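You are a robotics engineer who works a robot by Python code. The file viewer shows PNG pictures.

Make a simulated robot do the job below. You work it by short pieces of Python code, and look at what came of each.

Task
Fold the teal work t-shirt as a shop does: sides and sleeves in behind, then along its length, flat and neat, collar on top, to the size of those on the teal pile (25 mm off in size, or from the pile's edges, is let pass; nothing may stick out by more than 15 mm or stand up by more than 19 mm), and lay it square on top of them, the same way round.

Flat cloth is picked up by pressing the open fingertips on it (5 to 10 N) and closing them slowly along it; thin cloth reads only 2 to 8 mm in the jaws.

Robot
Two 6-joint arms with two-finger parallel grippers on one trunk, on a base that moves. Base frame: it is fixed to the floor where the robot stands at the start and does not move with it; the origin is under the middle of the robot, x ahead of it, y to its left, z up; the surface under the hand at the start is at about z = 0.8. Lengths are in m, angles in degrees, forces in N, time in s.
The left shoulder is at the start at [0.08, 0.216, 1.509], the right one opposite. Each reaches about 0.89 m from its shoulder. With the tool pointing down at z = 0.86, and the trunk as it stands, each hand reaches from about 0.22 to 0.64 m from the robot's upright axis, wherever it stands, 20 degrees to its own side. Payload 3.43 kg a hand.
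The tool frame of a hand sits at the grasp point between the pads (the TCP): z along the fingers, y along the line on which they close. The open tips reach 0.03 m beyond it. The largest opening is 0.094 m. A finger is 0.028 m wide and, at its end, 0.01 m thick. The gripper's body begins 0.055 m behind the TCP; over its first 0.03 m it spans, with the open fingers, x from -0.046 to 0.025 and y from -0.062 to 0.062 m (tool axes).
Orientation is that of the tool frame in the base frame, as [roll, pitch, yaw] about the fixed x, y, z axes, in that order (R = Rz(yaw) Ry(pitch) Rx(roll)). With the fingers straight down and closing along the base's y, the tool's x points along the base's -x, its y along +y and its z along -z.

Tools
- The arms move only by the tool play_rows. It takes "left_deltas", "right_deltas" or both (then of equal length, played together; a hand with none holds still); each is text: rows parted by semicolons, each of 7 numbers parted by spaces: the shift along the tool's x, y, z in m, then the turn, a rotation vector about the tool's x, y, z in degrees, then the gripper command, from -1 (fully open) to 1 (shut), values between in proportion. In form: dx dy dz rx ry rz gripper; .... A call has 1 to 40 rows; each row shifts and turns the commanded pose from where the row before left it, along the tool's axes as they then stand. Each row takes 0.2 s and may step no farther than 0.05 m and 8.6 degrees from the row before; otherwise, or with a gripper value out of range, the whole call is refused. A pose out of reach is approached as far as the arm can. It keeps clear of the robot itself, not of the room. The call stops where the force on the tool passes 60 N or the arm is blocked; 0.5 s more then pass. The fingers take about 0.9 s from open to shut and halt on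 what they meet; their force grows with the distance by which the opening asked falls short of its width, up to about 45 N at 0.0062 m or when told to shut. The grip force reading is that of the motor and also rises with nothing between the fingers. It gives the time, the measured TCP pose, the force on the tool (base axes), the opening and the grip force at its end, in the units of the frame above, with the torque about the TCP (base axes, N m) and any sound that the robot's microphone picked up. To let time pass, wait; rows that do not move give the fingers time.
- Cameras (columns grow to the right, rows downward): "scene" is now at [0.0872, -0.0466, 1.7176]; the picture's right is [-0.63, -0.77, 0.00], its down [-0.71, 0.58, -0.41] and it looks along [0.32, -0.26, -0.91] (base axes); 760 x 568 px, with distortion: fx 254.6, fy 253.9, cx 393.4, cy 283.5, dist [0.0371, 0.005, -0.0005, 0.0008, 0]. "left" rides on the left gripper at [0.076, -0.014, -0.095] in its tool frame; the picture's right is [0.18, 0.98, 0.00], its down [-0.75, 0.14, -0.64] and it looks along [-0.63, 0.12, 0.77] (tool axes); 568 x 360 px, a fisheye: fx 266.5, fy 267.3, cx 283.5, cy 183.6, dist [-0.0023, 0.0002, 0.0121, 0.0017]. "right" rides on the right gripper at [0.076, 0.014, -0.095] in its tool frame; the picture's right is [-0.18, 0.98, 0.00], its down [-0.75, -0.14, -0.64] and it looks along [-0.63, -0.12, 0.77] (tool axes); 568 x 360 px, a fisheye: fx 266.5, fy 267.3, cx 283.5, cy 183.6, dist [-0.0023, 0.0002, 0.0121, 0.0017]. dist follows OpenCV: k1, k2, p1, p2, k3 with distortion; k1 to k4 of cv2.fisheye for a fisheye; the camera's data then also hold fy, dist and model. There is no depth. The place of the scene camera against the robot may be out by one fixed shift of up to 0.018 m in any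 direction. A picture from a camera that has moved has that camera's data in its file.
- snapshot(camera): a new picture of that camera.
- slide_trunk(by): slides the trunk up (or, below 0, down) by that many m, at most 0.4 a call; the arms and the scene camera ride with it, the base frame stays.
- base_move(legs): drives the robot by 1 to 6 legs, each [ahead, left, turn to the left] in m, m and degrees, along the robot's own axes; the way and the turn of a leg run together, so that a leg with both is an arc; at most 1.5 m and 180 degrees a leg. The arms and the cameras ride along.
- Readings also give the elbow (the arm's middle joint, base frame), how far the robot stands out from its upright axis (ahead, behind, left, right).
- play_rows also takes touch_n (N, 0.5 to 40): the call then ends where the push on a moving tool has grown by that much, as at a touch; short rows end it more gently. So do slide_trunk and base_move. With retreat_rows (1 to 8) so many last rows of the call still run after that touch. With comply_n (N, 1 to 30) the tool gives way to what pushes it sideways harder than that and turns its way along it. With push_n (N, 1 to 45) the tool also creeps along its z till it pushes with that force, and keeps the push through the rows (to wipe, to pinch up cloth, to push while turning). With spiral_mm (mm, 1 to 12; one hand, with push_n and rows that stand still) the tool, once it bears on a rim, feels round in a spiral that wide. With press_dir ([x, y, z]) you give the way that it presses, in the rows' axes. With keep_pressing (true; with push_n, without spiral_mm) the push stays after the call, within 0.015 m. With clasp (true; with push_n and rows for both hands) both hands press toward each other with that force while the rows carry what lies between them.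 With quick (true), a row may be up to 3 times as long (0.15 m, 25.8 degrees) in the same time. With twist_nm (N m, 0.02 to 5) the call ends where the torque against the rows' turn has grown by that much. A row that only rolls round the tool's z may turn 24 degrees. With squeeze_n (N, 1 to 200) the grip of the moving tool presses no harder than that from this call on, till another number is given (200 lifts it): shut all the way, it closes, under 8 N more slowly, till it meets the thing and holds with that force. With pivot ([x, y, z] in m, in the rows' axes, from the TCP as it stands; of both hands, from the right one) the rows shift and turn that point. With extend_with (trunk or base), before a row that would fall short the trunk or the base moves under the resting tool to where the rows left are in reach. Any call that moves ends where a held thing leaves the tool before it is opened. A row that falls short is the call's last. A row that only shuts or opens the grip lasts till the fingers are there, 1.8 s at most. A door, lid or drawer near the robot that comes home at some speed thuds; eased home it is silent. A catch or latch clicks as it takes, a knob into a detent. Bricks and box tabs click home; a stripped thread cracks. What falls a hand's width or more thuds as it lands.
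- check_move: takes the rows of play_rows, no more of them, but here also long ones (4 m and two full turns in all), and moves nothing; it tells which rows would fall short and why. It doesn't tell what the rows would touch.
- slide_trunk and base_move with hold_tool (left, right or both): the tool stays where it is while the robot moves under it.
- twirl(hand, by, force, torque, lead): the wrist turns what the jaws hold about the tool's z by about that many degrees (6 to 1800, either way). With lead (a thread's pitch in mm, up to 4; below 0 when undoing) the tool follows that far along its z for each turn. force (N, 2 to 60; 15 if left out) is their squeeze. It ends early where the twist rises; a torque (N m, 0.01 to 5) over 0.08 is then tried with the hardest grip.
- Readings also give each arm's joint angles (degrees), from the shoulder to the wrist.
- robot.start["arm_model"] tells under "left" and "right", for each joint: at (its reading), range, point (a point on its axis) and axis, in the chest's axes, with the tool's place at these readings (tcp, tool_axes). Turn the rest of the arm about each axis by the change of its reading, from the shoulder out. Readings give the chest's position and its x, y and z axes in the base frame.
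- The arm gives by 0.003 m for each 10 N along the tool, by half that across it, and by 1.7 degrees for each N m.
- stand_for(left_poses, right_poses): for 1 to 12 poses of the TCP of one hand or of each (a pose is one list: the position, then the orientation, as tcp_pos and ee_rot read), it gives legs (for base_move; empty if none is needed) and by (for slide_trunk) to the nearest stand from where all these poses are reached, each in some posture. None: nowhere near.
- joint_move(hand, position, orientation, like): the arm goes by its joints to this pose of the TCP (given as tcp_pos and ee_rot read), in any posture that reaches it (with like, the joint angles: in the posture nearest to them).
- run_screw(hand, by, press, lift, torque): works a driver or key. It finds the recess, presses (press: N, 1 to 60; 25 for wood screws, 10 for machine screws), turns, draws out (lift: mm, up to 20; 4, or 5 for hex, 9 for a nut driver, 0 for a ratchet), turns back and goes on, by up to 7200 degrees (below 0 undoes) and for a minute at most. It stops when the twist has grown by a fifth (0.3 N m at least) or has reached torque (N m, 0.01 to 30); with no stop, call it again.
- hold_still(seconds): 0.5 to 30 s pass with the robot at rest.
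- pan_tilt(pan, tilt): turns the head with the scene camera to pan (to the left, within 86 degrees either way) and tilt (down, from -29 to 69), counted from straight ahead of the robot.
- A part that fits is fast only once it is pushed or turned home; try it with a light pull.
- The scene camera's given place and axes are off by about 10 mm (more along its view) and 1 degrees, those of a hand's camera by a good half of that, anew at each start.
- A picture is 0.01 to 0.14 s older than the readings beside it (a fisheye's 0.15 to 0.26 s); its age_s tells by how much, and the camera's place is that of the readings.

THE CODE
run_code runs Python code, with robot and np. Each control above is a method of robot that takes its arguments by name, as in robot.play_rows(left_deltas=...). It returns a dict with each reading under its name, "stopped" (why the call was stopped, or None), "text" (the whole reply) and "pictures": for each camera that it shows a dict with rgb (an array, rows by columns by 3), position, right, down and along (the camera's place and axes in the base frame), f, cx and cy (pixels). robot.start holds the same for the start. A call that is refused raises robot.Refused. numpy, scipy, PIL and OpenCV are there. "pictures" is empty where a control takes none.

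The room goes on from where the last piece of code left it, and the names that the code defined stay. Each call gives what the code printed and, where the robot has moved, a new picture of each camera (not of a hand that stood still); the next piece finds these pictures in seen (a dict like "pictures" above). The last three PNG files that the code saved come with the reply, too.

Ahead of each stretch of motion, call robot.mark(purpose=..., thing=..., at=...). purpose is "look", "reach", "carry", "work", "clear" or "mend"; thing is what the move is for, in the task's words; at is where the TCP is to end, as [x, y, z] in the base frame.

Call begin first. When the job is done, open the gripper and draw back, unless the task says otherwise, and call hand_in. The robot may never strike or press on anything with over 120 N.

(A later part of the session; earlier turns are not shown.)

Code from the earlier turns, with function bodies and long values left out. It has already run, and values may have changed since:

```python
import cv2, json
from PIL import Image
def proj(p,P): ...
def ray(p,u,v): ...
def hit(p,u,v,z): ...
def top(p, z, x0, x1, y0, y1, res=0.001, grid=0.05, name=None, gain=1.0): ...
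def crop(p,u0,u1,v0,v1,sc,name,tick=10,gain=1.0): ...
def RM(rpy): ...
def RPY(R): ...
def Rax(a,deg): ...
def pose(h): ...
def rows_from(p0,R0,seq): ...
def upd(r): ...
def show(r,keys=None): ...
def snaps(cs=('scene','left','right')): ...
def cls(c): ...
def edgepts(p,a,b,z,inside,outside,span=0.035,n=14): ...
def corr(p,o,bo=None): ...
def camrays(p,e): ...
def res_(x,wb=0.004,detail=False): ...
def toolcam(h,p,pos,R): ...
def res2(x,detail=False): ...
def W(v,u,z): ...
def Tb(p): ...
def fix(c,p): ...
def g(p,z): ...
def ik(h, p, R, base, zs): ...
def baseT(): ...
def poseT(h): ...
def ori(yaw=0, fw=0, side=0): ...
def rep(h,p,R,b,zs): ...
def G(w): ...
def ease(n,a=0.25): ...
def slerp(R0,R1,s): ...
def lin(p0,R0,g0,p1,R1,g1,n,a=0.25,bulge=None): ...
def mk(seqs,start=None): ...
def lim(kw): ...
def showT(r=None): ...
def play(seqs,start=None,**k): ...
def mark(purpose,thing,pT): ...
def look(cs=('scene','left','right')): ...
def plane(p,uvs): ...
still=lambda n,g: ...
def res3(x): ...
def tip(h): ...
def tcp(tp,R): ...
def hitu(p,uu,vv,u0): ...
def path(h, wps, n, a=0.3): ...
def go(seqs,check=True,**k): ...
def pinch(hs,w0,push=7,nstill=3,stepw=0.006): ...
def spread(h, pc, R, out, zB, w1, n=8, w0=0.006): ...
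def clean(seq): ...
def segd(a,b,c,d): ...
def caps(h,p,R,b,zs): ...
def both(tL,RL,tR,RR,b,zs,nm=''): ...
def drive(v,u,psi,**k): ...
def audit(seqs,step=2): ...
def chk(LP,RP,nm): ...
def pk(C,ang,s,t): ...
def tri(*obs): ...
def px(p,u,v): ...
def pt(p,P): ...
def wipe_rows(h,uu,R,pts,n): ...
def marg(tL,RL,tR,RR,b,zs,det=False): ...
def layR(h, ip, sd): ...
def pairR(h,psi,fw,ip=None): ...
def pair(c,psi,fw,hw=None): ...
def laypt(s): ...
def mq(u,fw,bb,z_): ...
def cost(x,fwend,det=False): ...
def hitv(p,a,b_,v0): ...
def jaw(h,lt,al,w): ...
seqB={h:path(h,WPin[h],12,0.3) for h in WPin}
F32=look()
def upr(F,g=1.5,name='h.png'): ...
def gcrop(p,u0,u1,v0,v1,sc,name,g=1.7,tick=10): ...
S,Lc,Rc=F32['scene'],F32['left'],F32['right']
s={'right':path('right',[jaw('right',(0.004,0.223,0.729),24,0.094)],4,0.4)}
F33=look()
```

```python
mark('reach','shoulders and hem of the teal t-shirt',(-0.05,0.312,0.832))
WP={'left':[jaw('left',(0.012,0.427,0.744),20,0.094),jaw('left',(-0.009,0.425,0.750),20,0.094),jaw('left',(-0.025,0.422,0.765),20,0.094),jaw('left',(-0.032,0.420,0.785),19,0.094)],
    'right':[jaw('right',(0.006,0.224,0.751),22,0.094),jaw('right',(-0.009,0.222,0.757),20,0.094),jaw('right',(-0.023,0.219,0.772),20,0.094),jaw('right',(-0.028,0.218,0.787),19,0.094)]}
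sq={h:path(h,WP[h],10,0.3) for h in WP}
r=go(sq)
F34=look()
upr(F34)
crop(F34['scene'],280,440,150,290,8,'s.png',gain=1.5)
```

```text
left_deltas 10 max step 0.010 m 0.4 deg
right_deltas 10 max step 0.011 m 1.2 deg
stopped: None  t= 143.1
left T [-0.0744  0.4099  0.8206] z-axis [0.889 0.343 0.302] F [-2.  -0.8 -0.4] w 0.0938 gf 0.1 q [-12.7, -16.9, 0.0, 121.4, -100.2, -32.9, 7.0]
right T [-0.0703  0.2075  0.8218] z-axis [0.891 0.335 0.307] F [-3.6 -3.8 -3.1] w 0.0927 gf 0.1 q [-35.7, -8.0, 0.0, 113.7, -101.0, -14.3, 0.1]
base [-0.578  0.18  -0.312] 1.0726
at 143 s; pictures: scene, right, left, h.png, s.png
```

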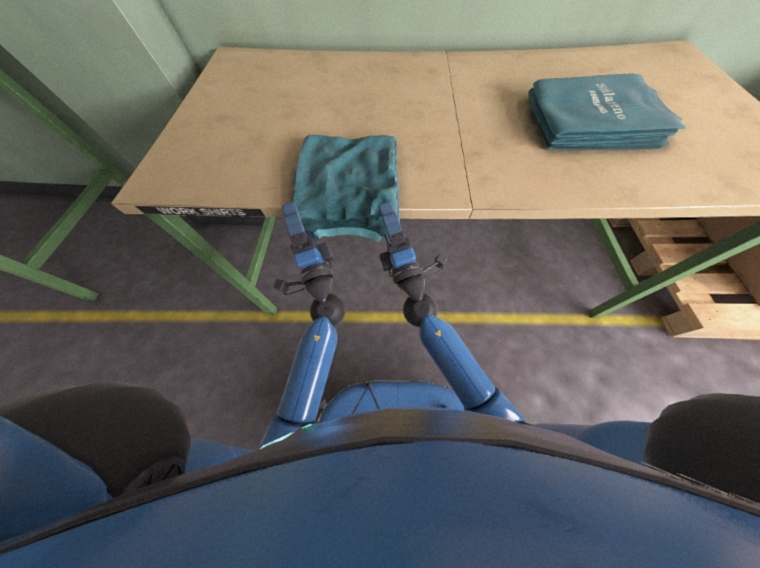

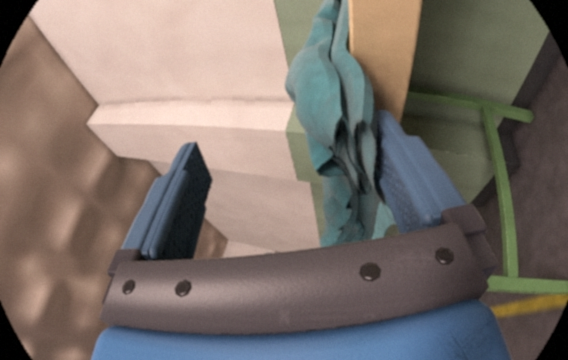

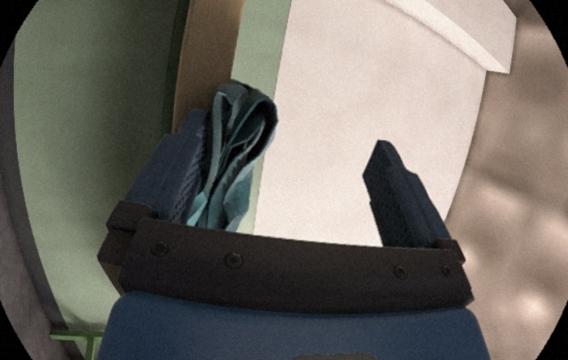

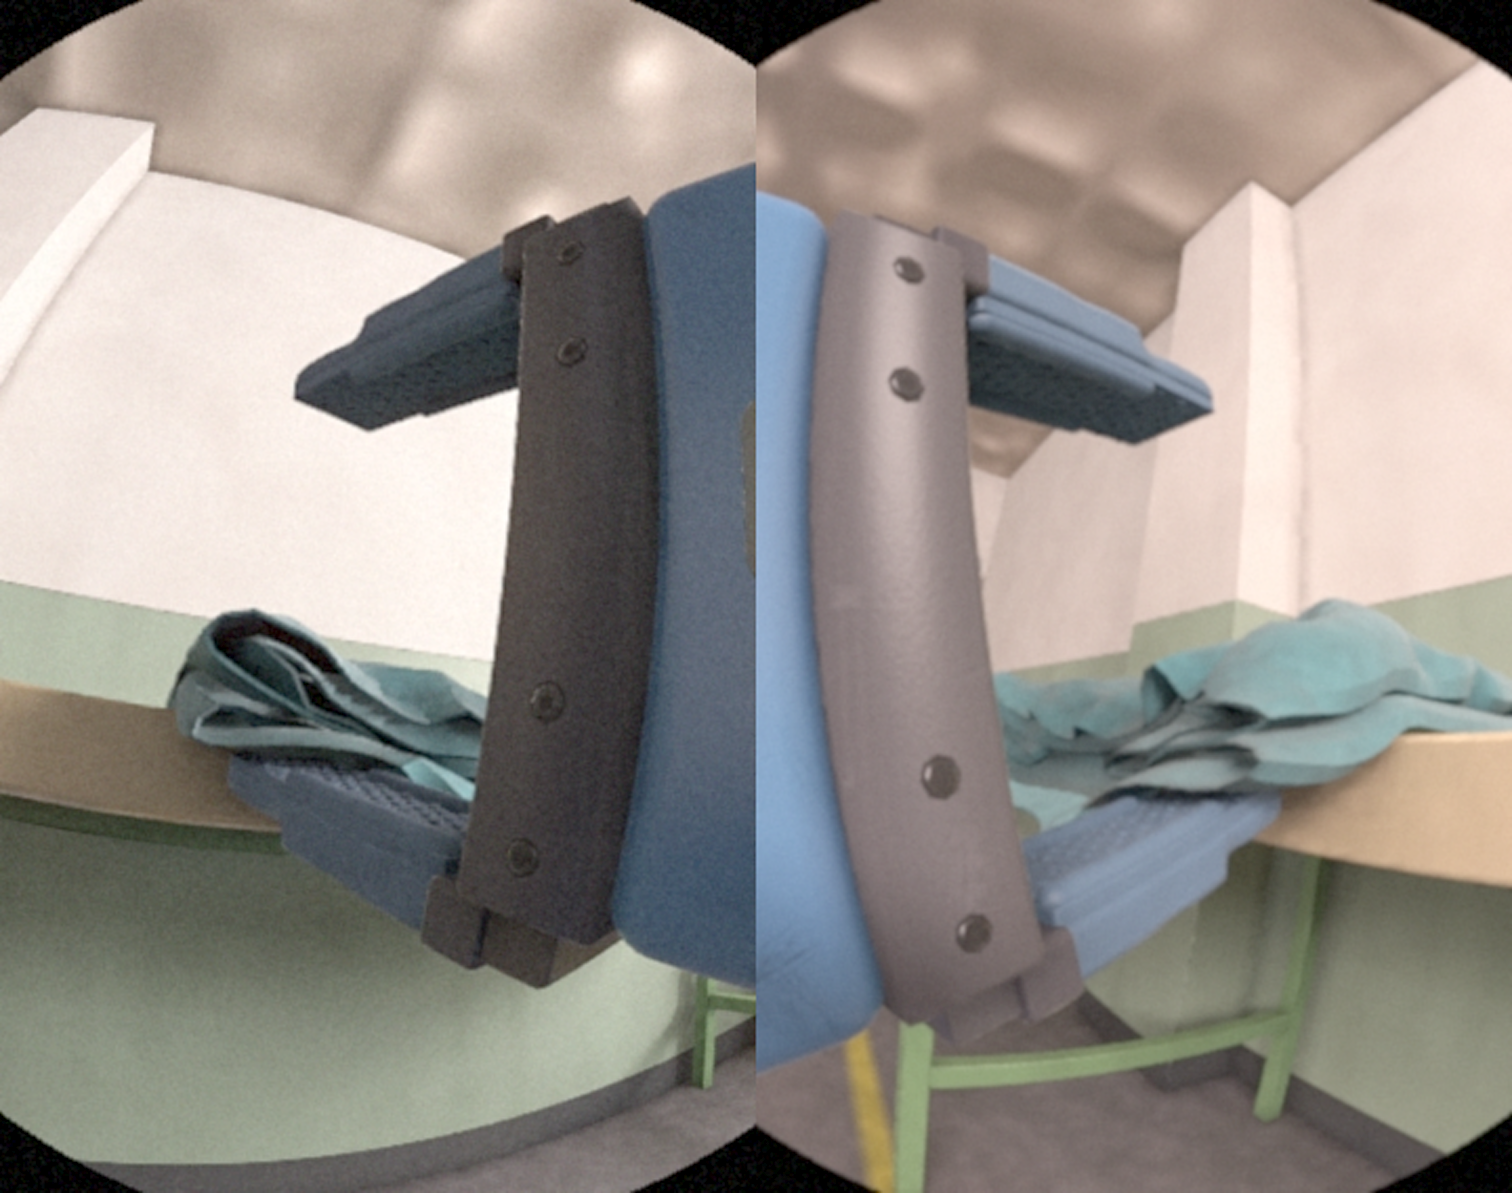

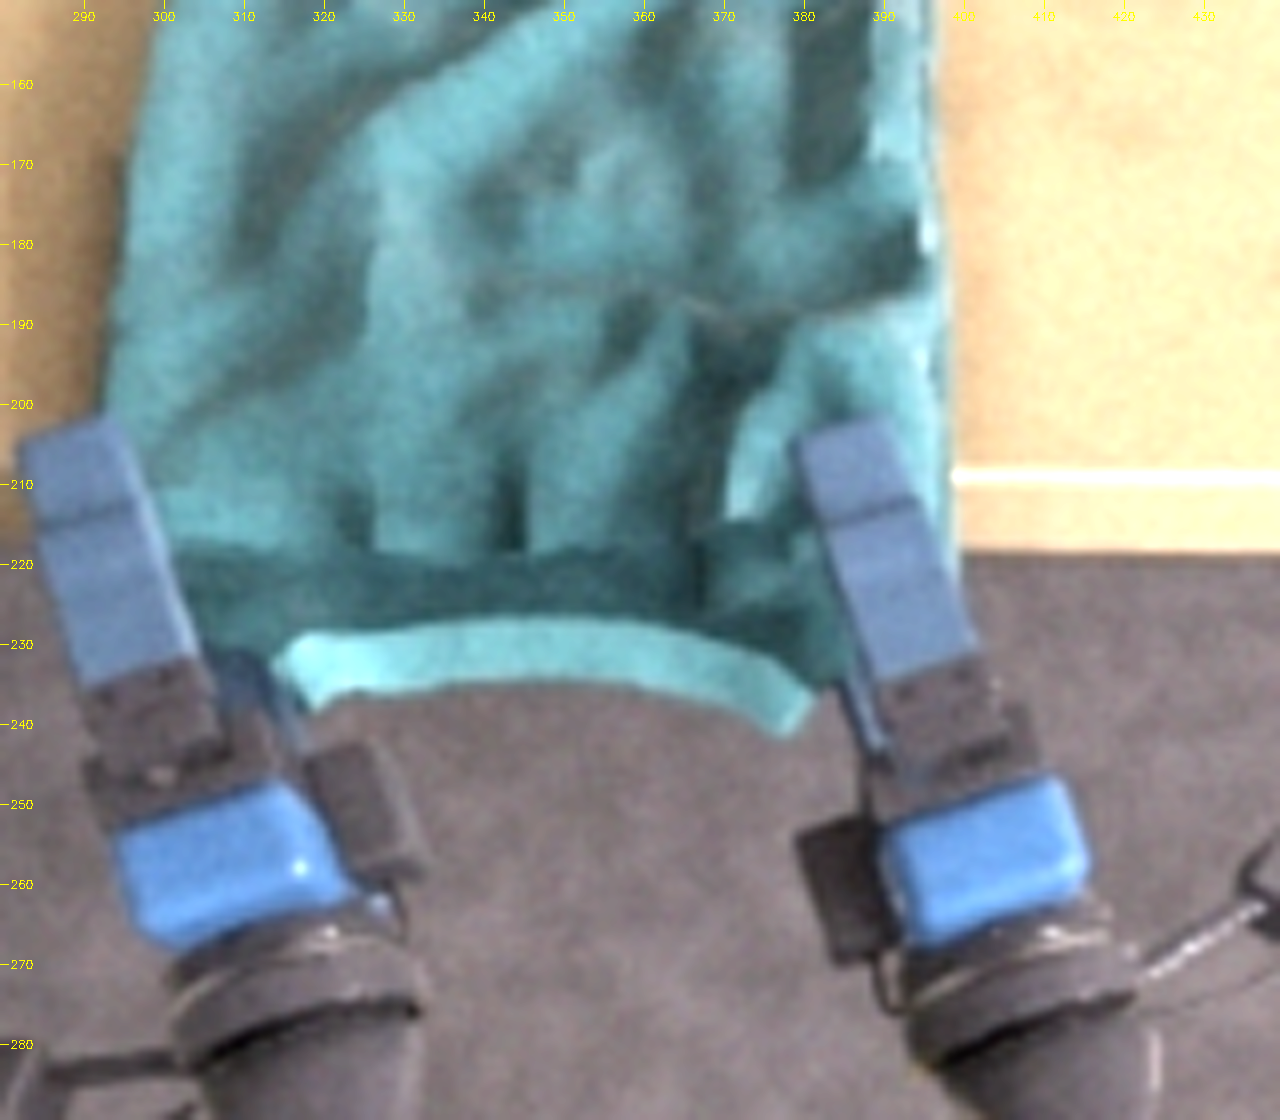

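```python
WP={'left':[jaw('left',(-0.012,0.4215,0.791),15,0.090),jaw('left',(-0.009,0.4215,0.800),2,0.060)],
    'right':[jaw('right',(-0.012,0.222,0.792),15,0.090),jaw('right',(-0.009,0.222,0.800),2,0.060)]}
sq={h:path(h,WP[h],9,0.3) for h in WP}
r=go(sq)
F35=look()
upr(F35)
crop(F35['scene'],280,440,150,290,8,'s.png',gain=1.5)
```

```text
left_deltas 9 max step 0.009 m 2.8 deg
right_deltas 9 max step 0.008 m 2.7 deg
stopped: None  t= 145.8
left T [-0.0385  0.4114  0.8295] z-axis [0.941 0.336 0.035] F [-1.3 -0.6 -0.4] w 0.0589 gf 0.3 q [-10.9, -10.3, 0.0, 127.7, -54.7, -39.0, -42.6]
right T [-0.0376  0.2115  0.8295] z-axis [0.938 0.344 0.031] F [-3.4 -2.6 -3. ] w 0.0616 gf 0.0 q [-33.7, -2.1, 0.0, 119.7, -28.5, -28.8, -65.7]
base [-0.578  0.18  -0.312] 1.0726
at 146 s; pictures: scene, right, left, h.png, s.png
```

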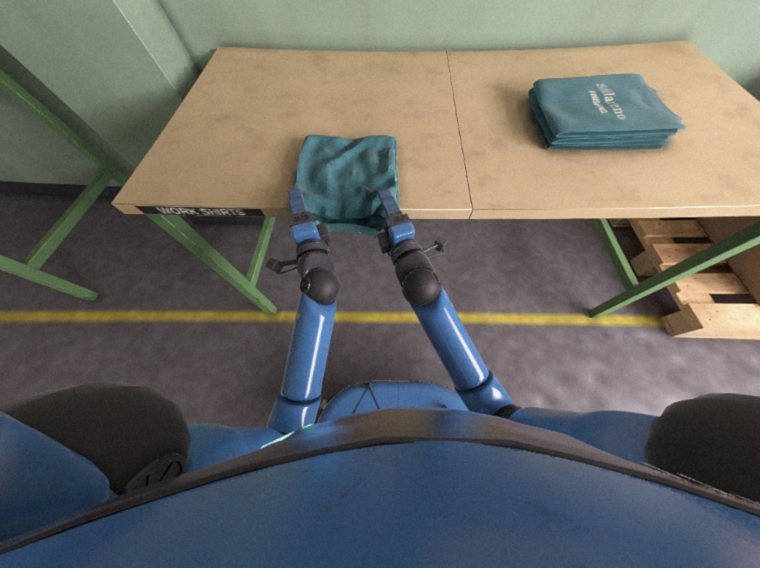

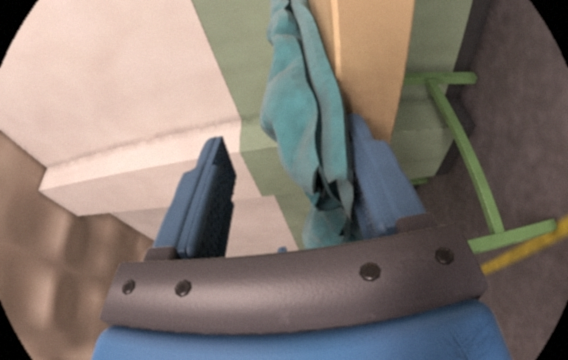

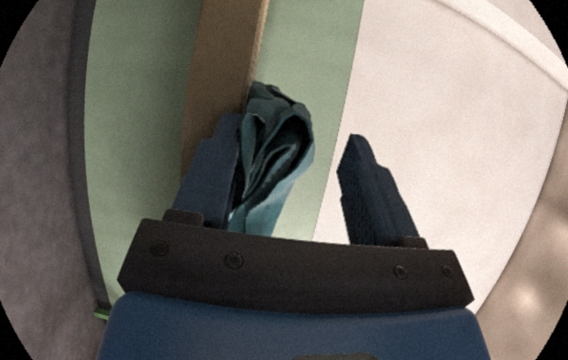

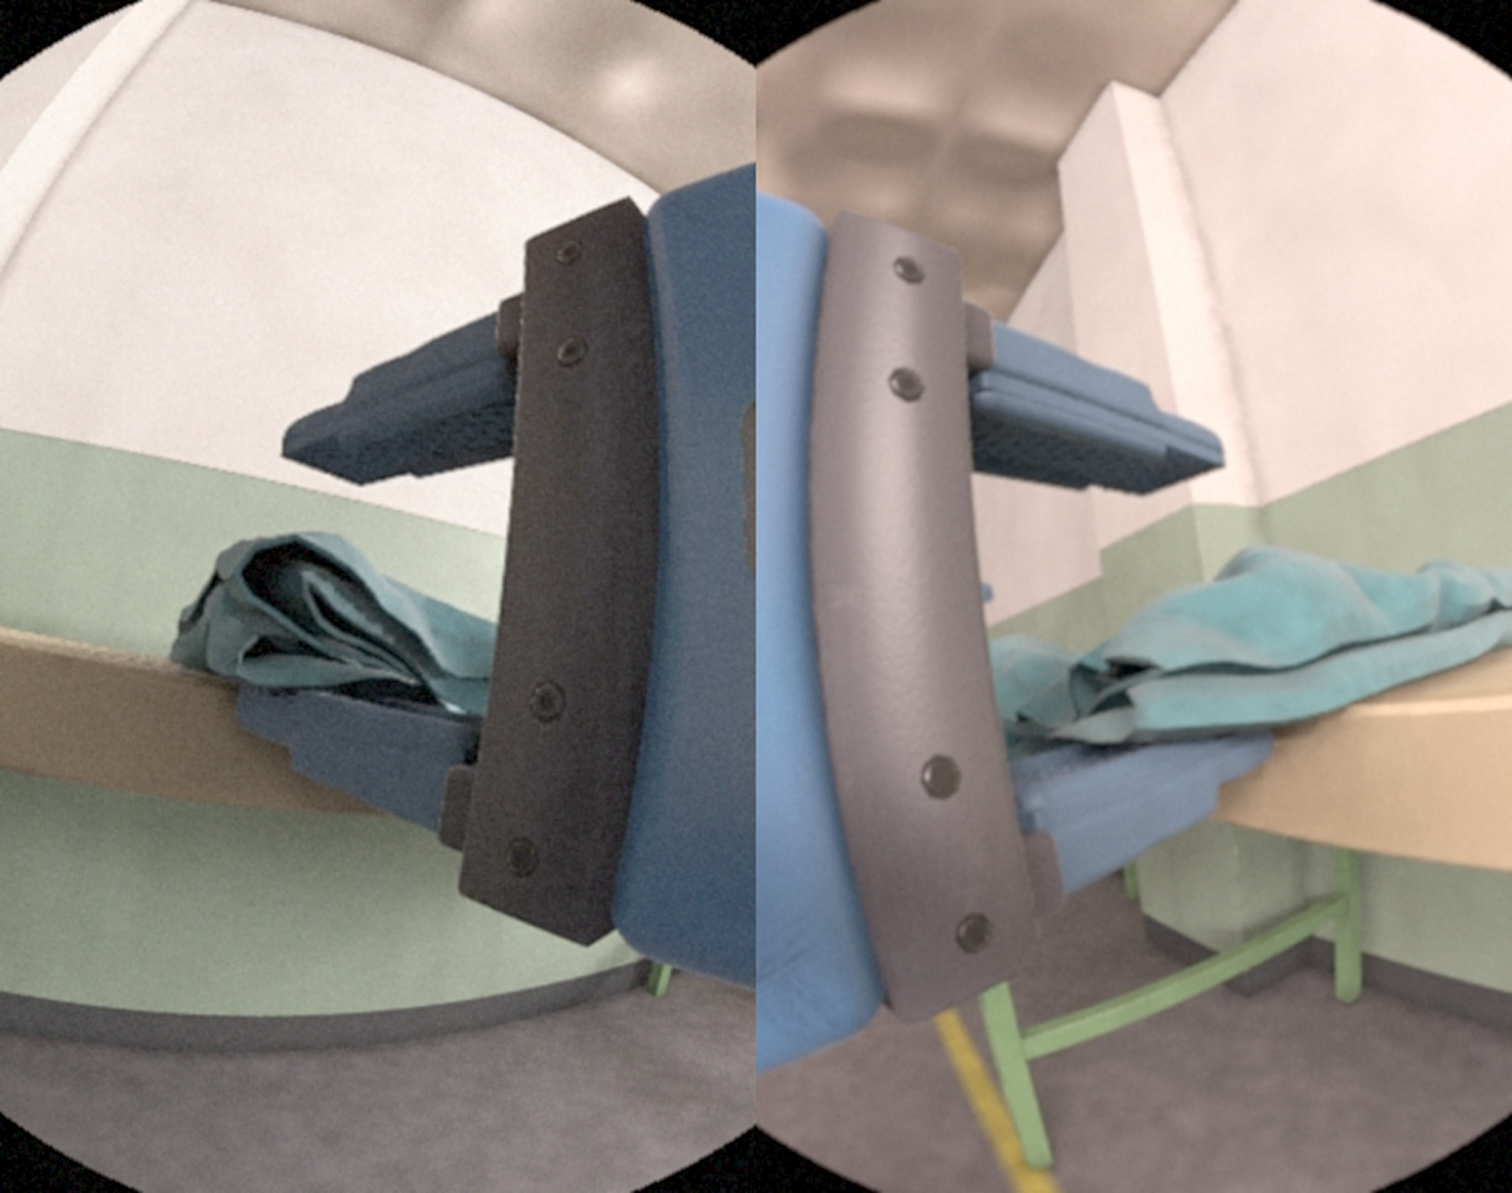

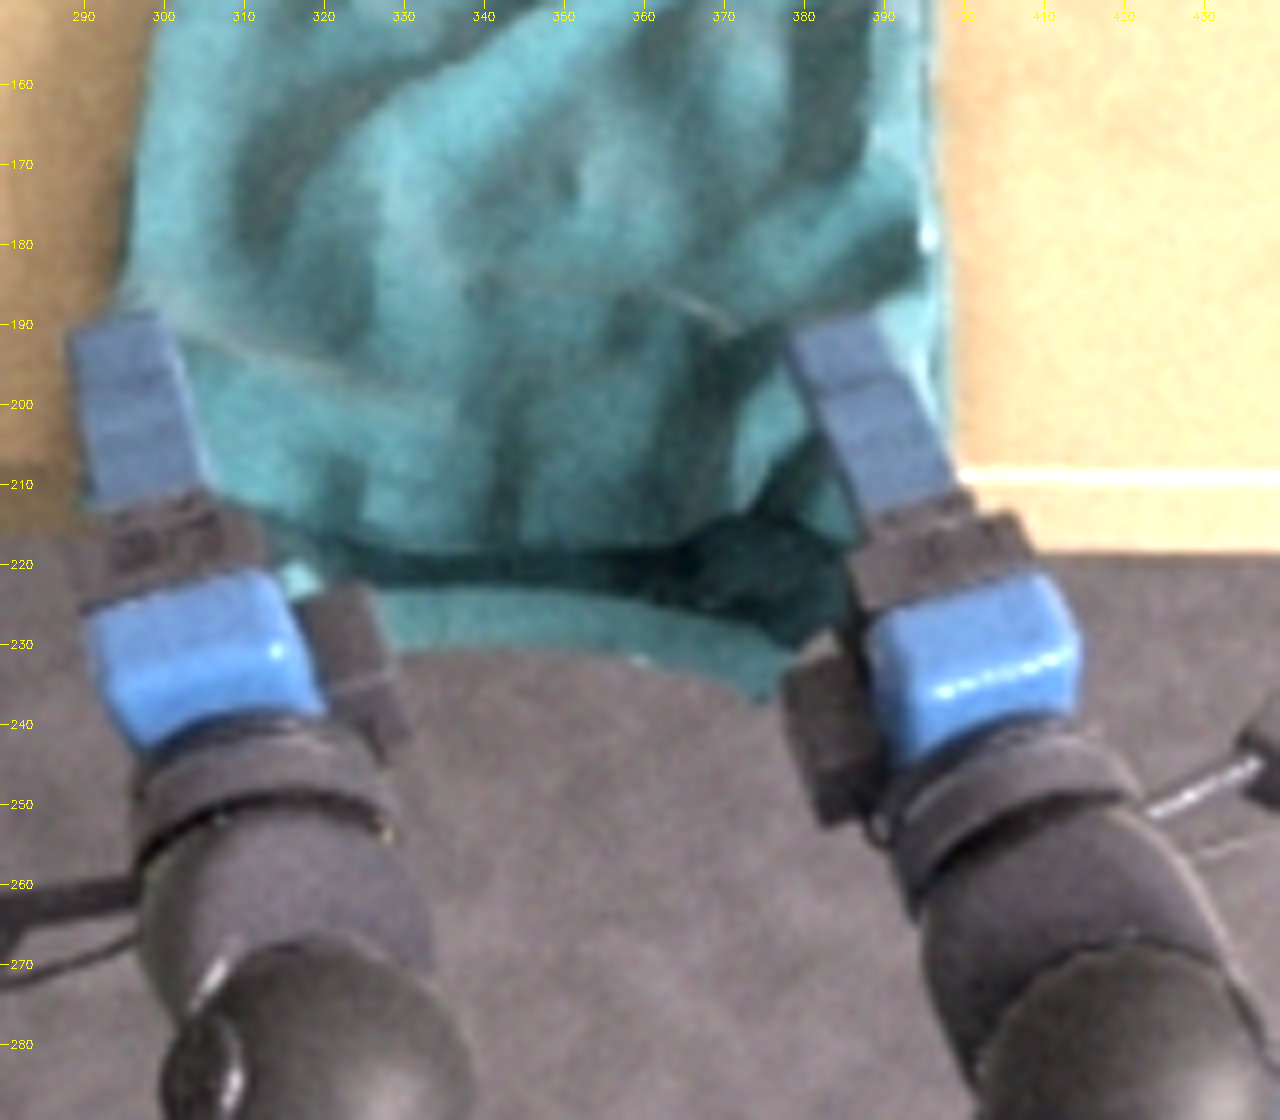

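```python
gcrop(F35['left'],190,370,70,245,7,'l.png',2.0)
gcrop(F35['right'],240,420,70,255,6,'r.png',1.7)
gcrop(F35['scene'],280,350,175,240,18,'s.png',1.5,5)
Lc=F35['left']
for v in(-0.009,-0.02,-0.03,-0.04,-0.05):
    print(v,[proj(Lc,np.array([v,u,z])).round(0) for u,z in((0.44,0.81),(0.44,0.83),(0.42,0.80),(0.42,0.82),(0.40,0.815))])
```

```text
-0.009 [array([261., 107.]), array([297., 113.]), array([237., 140.]), array([273., 146.]), array([259., 178.])]
-0.02 [array([262., 109.]), array([301., 116.]), array([236., 145.]), array([275., 150.]), array([259., 185.])]
-0.03 [array([262., 111.]), array([304., 118.]), array([235., 150.]), array([276., 155.]), array([260., 192.])]
-0.04 [array([263., 113.]), array([309., 121.]), array([233., 155.]), array([278., 161.]), array([260., 201.])]
-0.05 [array([264., 116.]), array([314., 124.]), array([231., 161.]), array([280., 168.]), array([261., 210.])]
at 146 s; pictures: l.png, r.png, s.png
```

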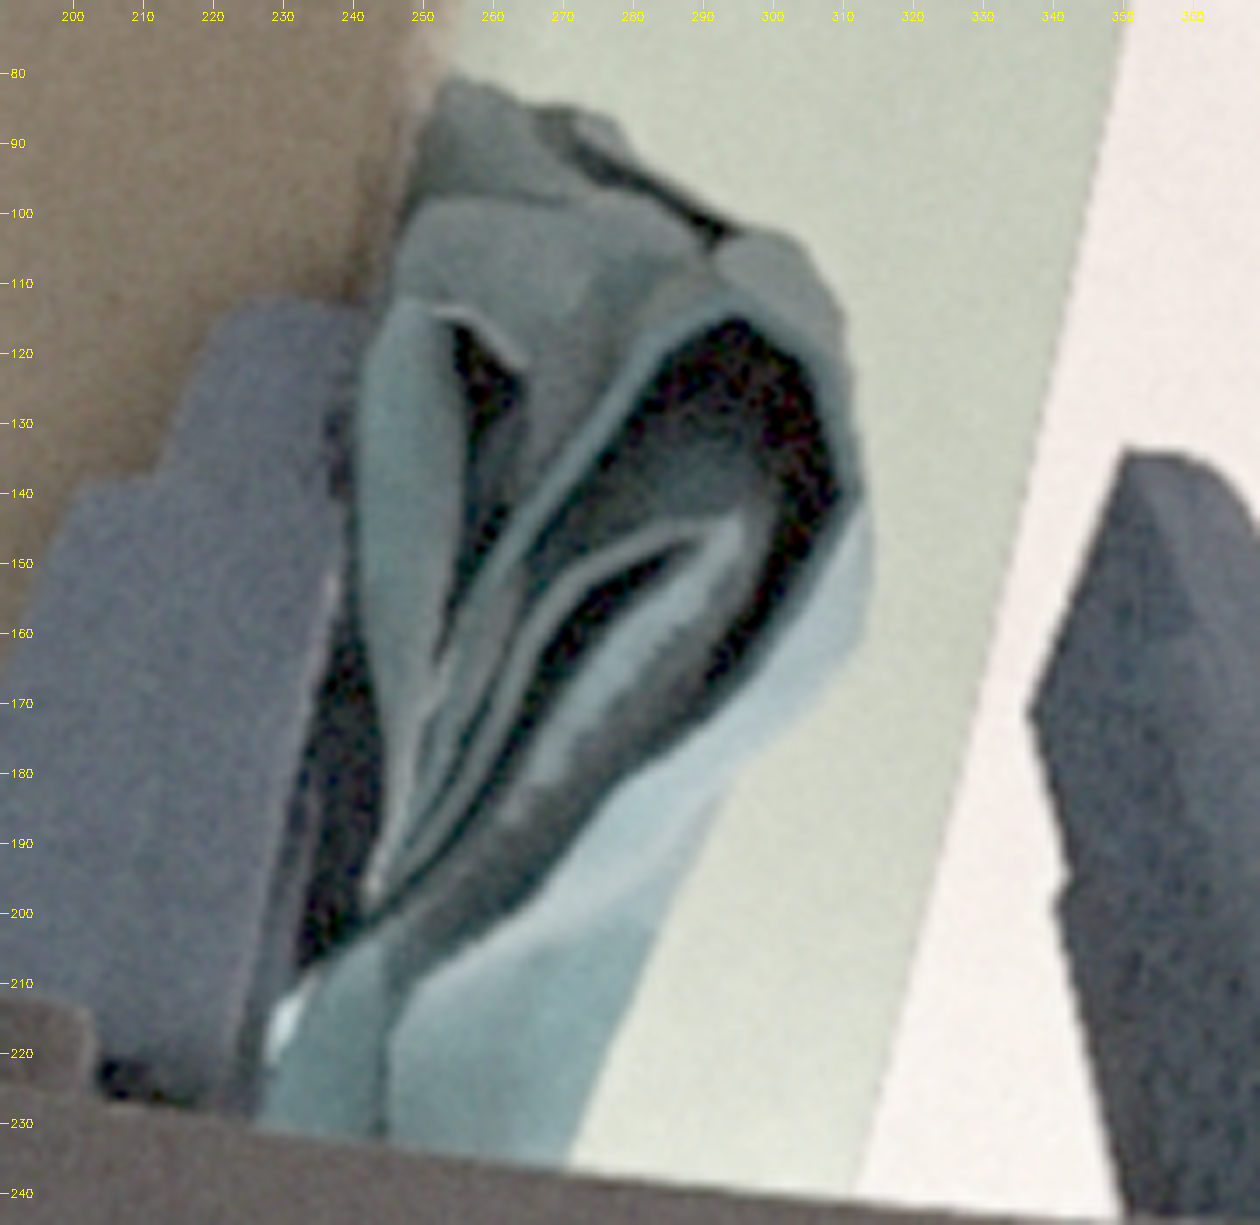

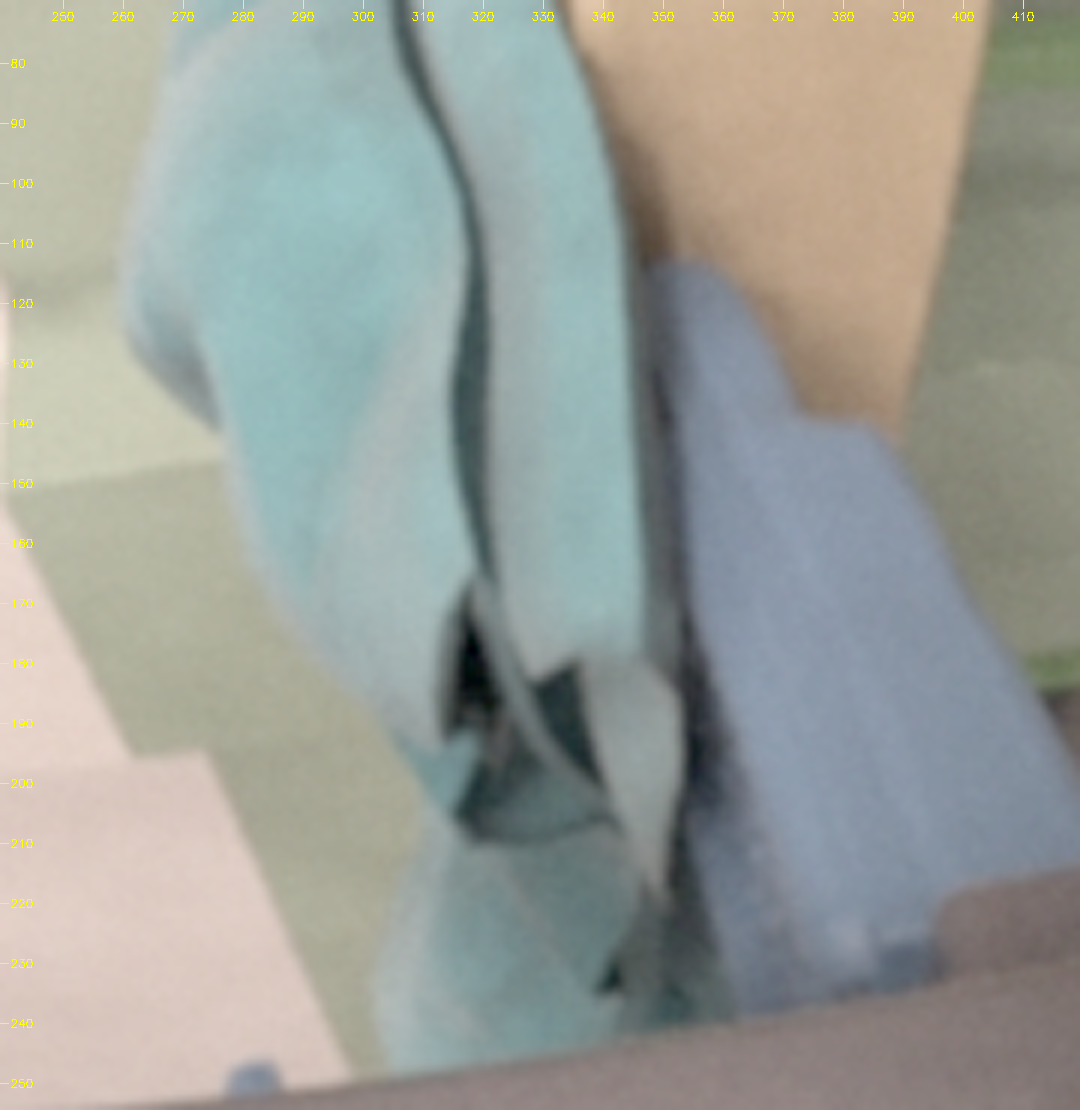

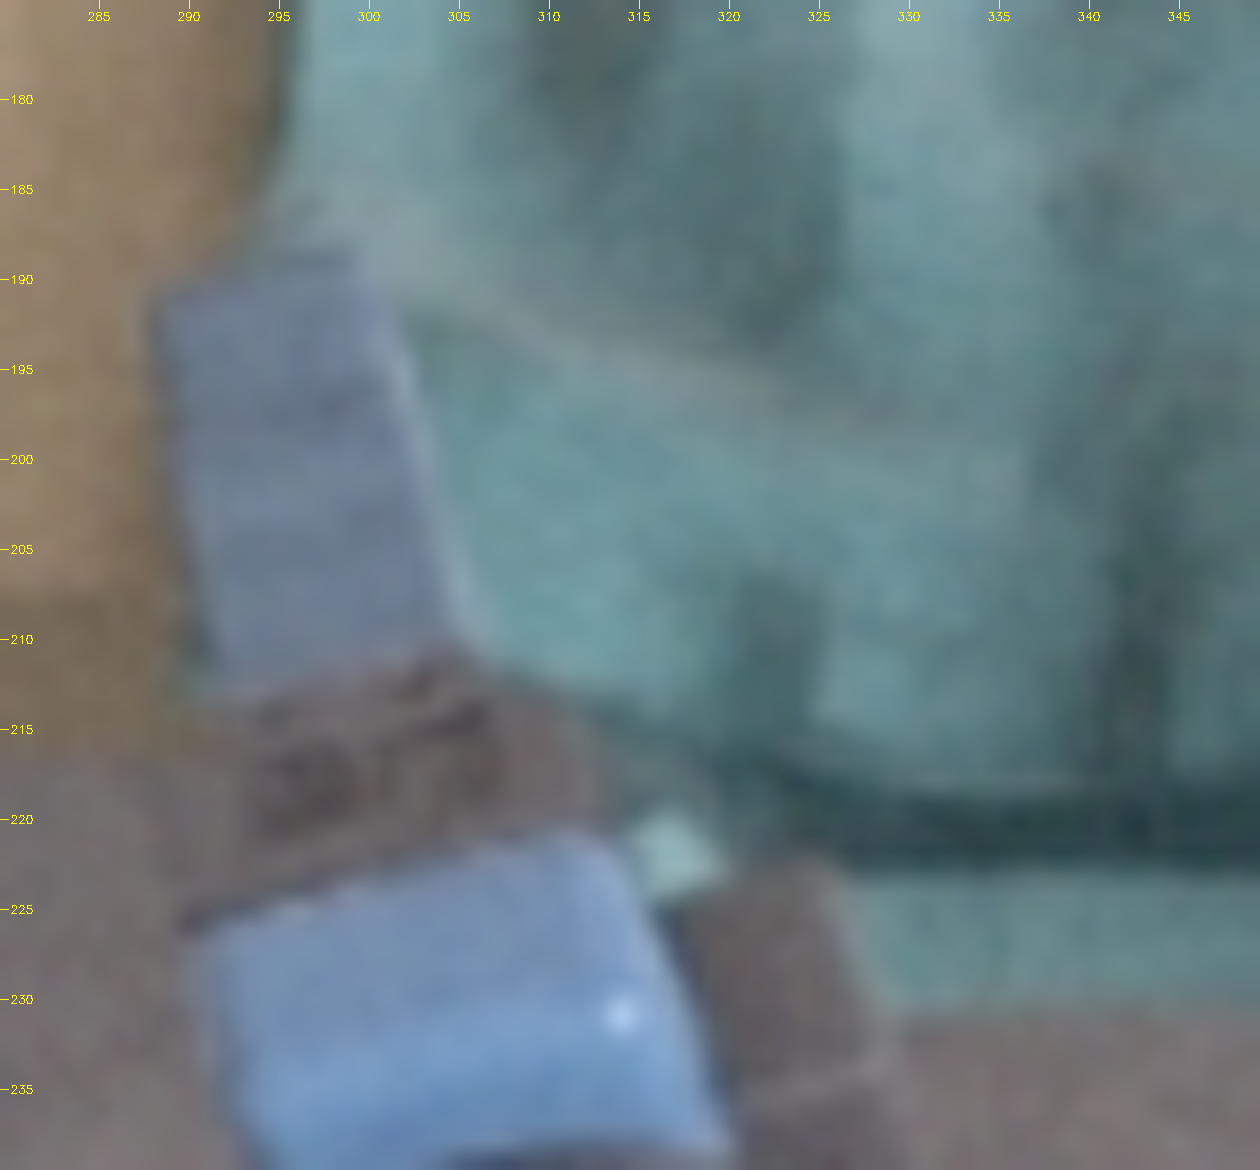

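```python
S,Lc,Rc=F35['scene'],F35['left'],F35['right']
# hem edge points in the scene picture, matched against the hem curve in the left camera
curve=np.array([(311,141),(303,156),(292,172),(278,182),(266,197),(249,210),(245,220),(244,232)],float)
cv=np.vstack([np.linspace(curve[i],curve[i+1],20) for i in range(len(curve)-1)])
for a,b_ in((307,211.5),(312,213.5),(318,215.5)):
    best=min(((np.min(np.linalg.norm(cv-proj(Lc,hit(S,a,b_,z)),axis=1)),z) for z in np.arange(0.79,0.84,0.001)))
    print('hem L',hit(S,a,b_,best[1]).round(4),best)
print('collar base L',tri(px(S,315.5,221),px(Lc,230,213)))
for z in(0.805,0.81): print('hem R',hit(S,386,219.5,z).round(4),hit(S,381,217,z).round(4),'collar tip R',hit(S,375,237,0.79).round(3))
print('sh R',hitu(Rc,343,179,0.187).round(4),'hem R',hitu(Rc,319,166,0.197).round(4),hitu(Rc,313,193,0.215).round(4))
print(tip('left'),tip('right'))
```

```text
hem L [-0.0297  0.4011  0.82  ] (np.float64(0.6010764379298036), np.float64(0.8200000000000001))
hem L [-0.0292  0.3914  0.813 ] (np.float64(0.12472669403613013), np.float64(0.8130000000000001))
hem L [-0.0325  0.3773  0.81  ] (np.float64(0.5596985376857733), np.float64(0.81))
collar base L (array([-0.0378,  0.3878,  0.7996]), [0.003, 0.003])
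hem R [-0.0388  0.2133  0.805 ] [-0.0309  0.2257  0.805 ] collar tip R [-0.08   0.239  0.79 ]
hem R [-0.0433  0.2131  0.81  ] [-0.0355  0.2253  0.81  ] collar tip R [-0.08   0.239  0.79 ]
sh R [-0.0542  0.187   0.8067] hem R [-0.0415  0.197   0.8139] [-0.0434  0.215   0.8178]
[-0.01029085  0.42147652  0.83054686] [-0.00946711  0.22185383  0.83044225]
at 146 s; pictures: none, as the robot has not moved
```

```python
mark('reach','shoulders and hem of the teal t-shirt',(-0.037,0.311,0.81))
sq={}
ws=[0.048,0.036,0.024,0.014,0,0,0,0,0]
zc=[0.829,0.825,0.820,0.815,0.811,0.809,0.809,0.809,0.809]
for h in('left','right'):
    t_=tip(h); R=pairR(h,0,90)
    sq[h]=[(tcp([-0.0085,t_[1],z],R),R,G(w)) for w,z in zip(ws,zc)]
r=go(sq)
F36=look()
upr(F36)
crop(F36['scene'],280,440,120,260,8,'s.png',gain=1.5)
```

```text
left_deltas 9 max step 0.005 m 2.2 deg
right_deltas 9 max step 0.005 m 1.9 deg
stopped: None  t= 147.9
left T [-0.0363  0.4113  0.8092] z-axis [ 0.938  0.345 -0.003] F [-2.6  0.3  0.5] w 0.0085 gf 44.5 q [-11.2, -10.5, 0.0, 125.5, -55.3, -39.6, -41.5]
right T [-0.0367  0.2117  0.8091] z-axis [ 0.939  0.344 -0.005] F [-4.1 -4.6 -3.1] w 0.0097 gf 45.3 q [-33.6, -2.7, 0.0, 117.8, -28.7, -28.4, -64.2]
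base [-0.578  0.18  -0.312] 1.0726
at 150 s; pictures: scene, right, left, h.png, s.png
```

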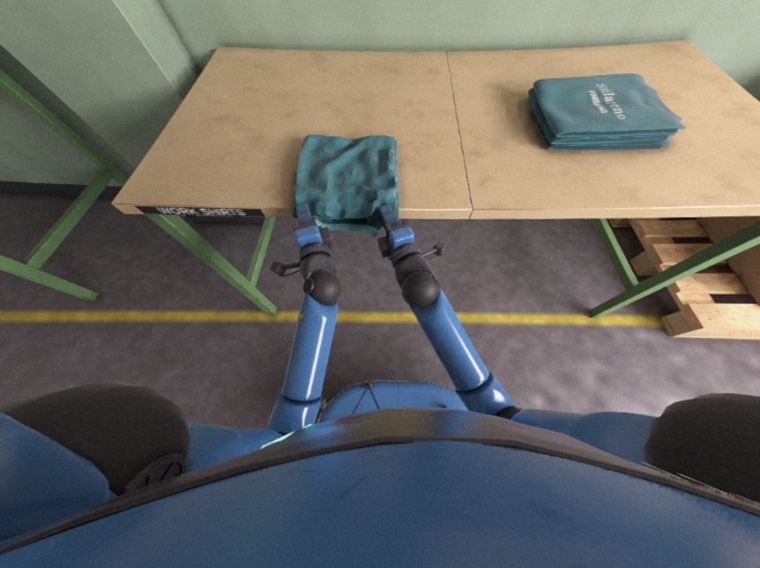

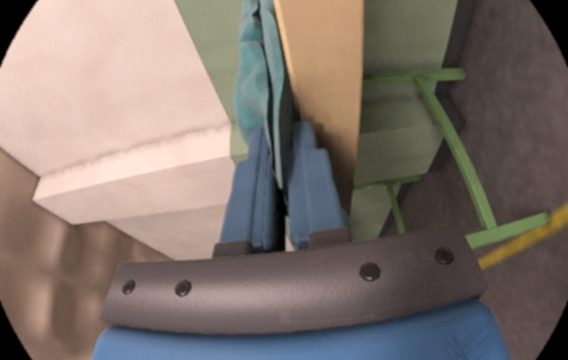

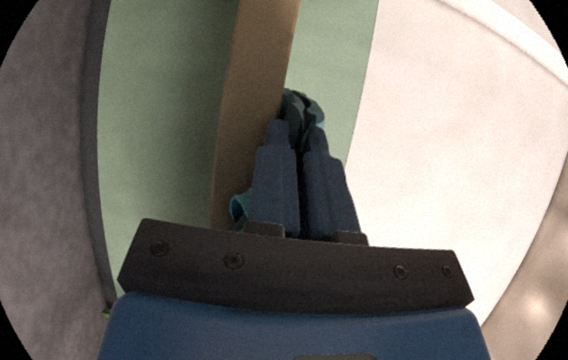

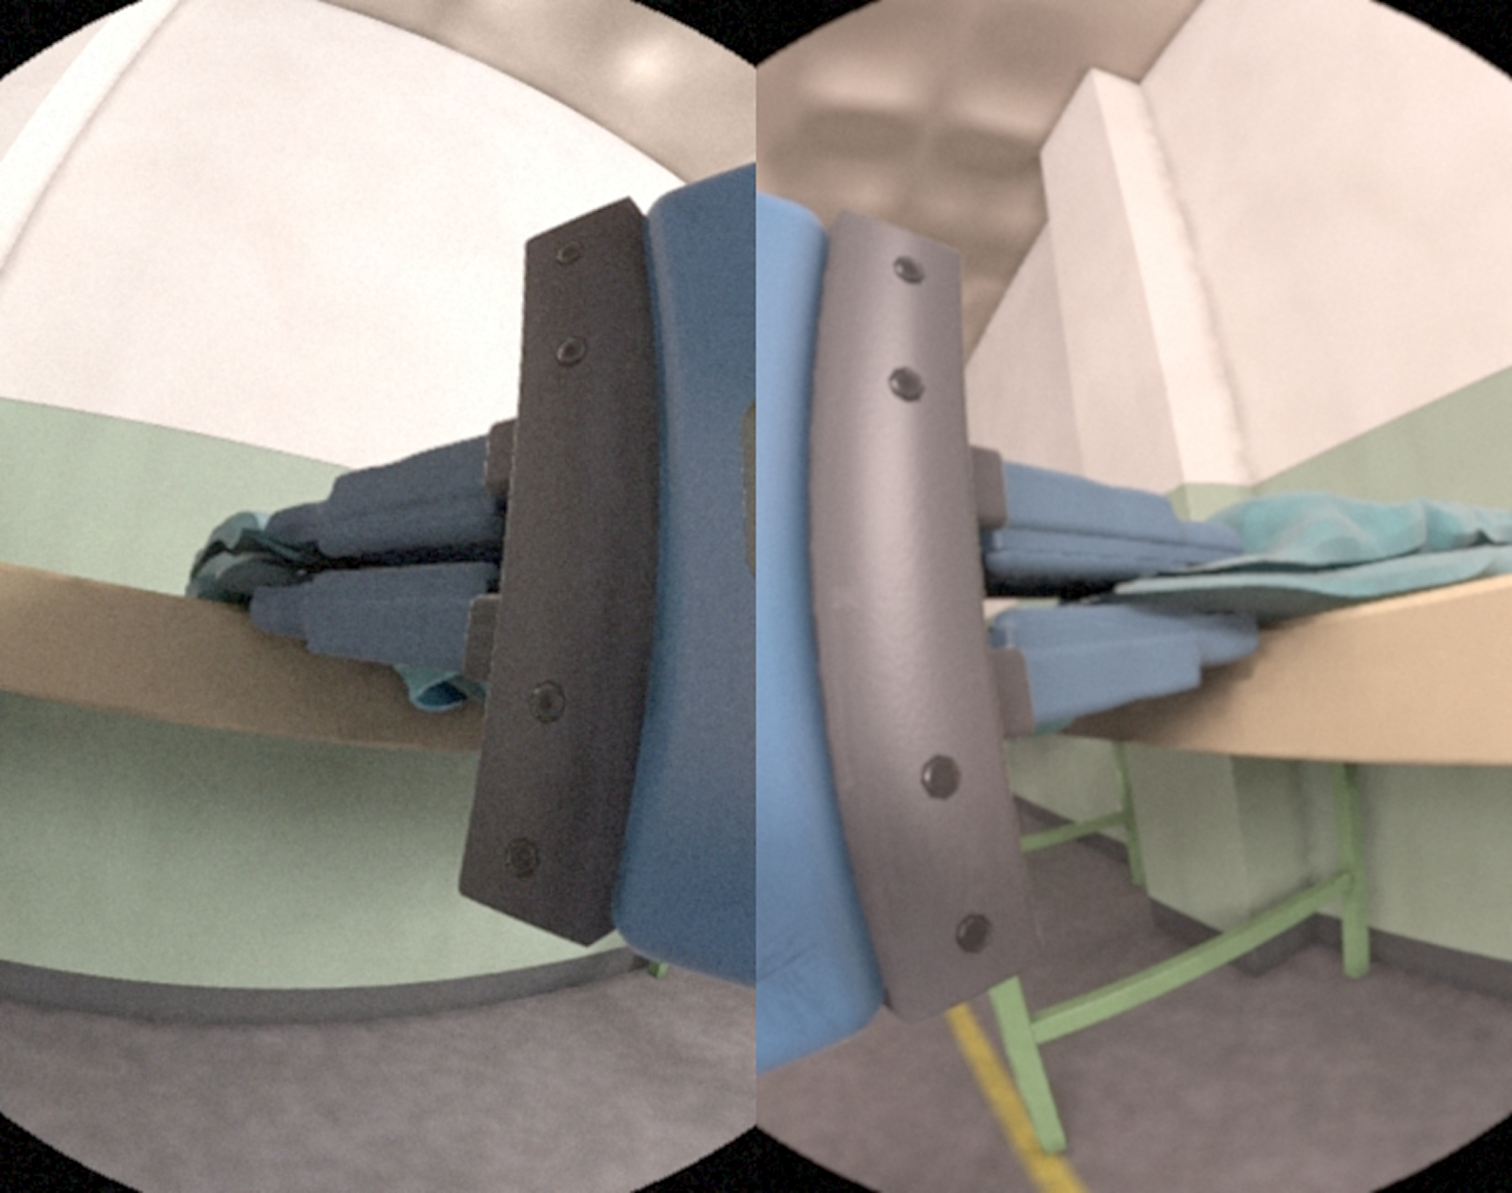

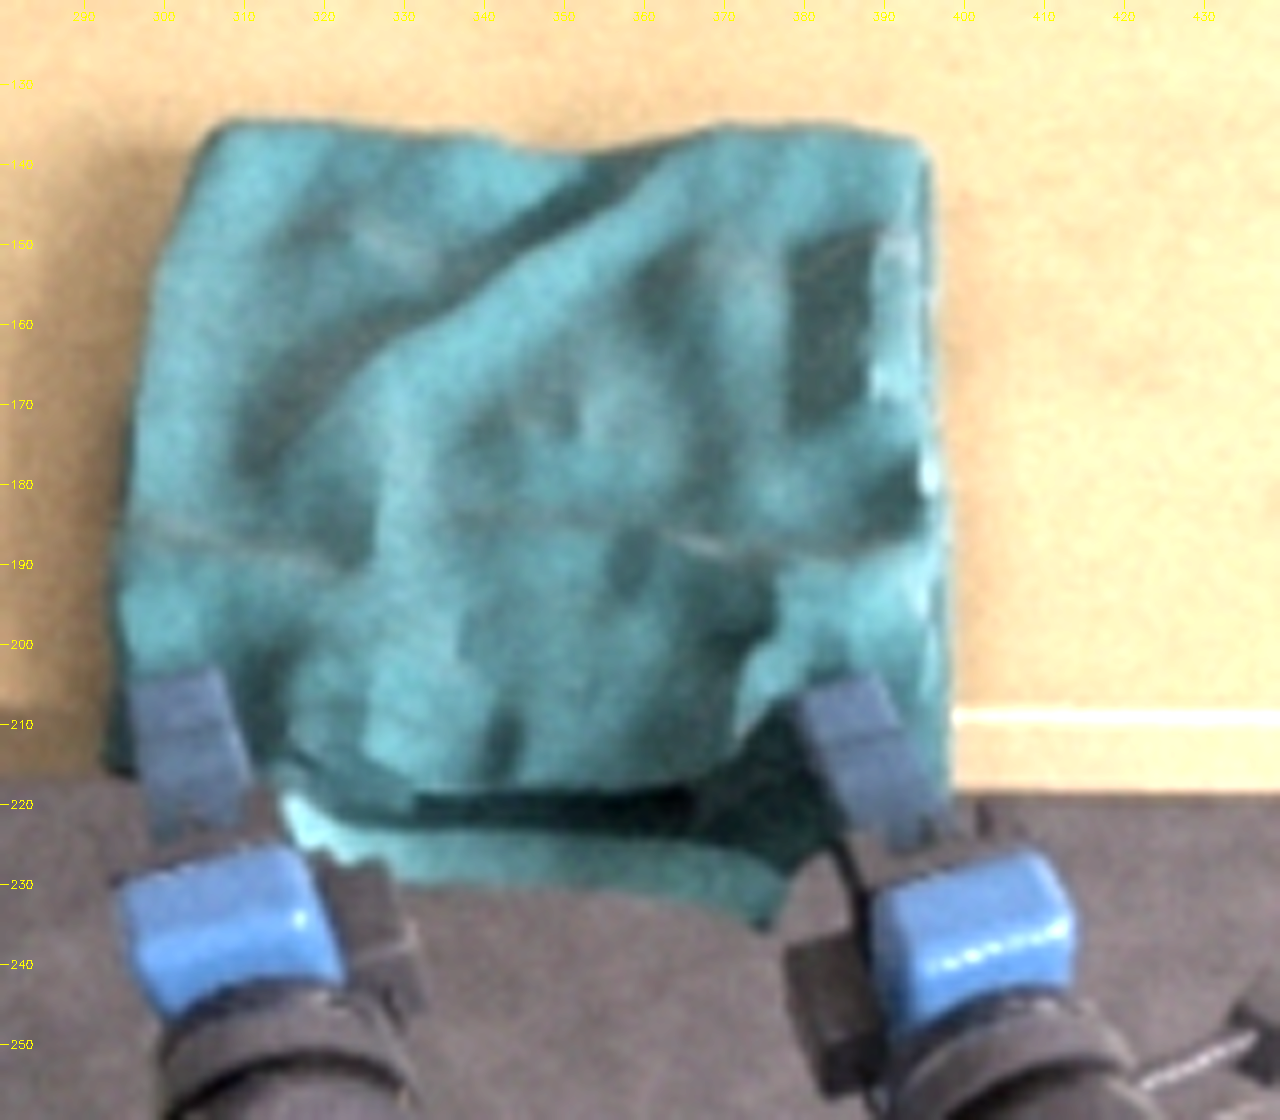

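```python
S=F36['scene']
print('corner L',hit(S,293,216.3,0.809).round(4),'R side',hit(S,398,219,0.809).round(4),'sh R',hitu(F36['right'],283,186,0.185).round(4))
DA=0.009; HW=0.1015
def pair(c,psi,fw):
    M=Rax([0,0,1],psi)@Rax([0,1,0],-fw)      # along = M@(0,0,-1)
    d=M@np.array([0,HW,DA]); c=np.array(c,float)
    return c+d,pairR('left',psi,fw),c-d,pairR('right',psi,fw)
def pairpath(wps,n,a=0.3,g=1):
    L=[];Rr=[]
    for c,psi,fw in wps:
        tL,RL,tR,RR=pair(c,psi,fw);L.append((tL,RL,g));Rr.append((tR,RR,g))
    return {'left':path('left',L,n,a),'right':path('right',Rr,n,a)}
sq=pairpath([((-0.024,0.3215,0.818),0,89),((-0.02,0.3215,0.875),0,72)],9)
audit(sq,4)
mark('carry','teal t-shirt',(-0.047,0.311,0.884))
r=go(sq)
F37=look()
upr(F37)
crop(F37['scene'],270,440,110,260,8,'s.png',gain=1.5)
```

```text
corner L [-0.0352  0.4371  0.809 ] R side [-0.0407  0.1843  0.809 ] sh R [-0.0544  0.185   0.8069]
row 9      L[-11   2 142 -32 -76 -77] 0.293 | R[-33   9 130  12 -68  76] 0.354 | gap 0.097 wr-wr body 0.068
row 5      L[-12 -11 136 -42 -52 -59] 0.327 | R[-34   2 127  17 -49  73] 0.374 | gap 0.097 wr-wr body 0.062
row 1      L[-11 -11 126 -55 -40 -42] 0.376 | R[-34  -3 119  28 -29  65] 0.413 | gap 0.090 wr-wr body 0.062
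left_deltas 9 max step 0.016 m 3.5 deg
right_deltas 9 max step 0.011 m 2.9 deg
stopped: None  t= 152.9
left T [-0.0558  0.4122  0.8858] z-axis [ 0.896  0.341 -0.284] F [-2.  -0.8  0.4] w 0.0085 gf 44.3 q [-11.3, 1.1, 0.0, 142.4, -32.1, -75.3, -77.4]
right T [-0.0385  0.2097  0.8807] z-axis [ 0.896  0.34  -0.286] F [-3.2 -2.4 -1.8] w 0.0094 gf 45.1 q [-32.8, 9.3, 0.0, 130.5, -12.2, -67.2, -75.6]
base [-0.578  0.18  -0.312] 1.0726
at 153 s; pictures: scene, right, left, h.png, s.png
```

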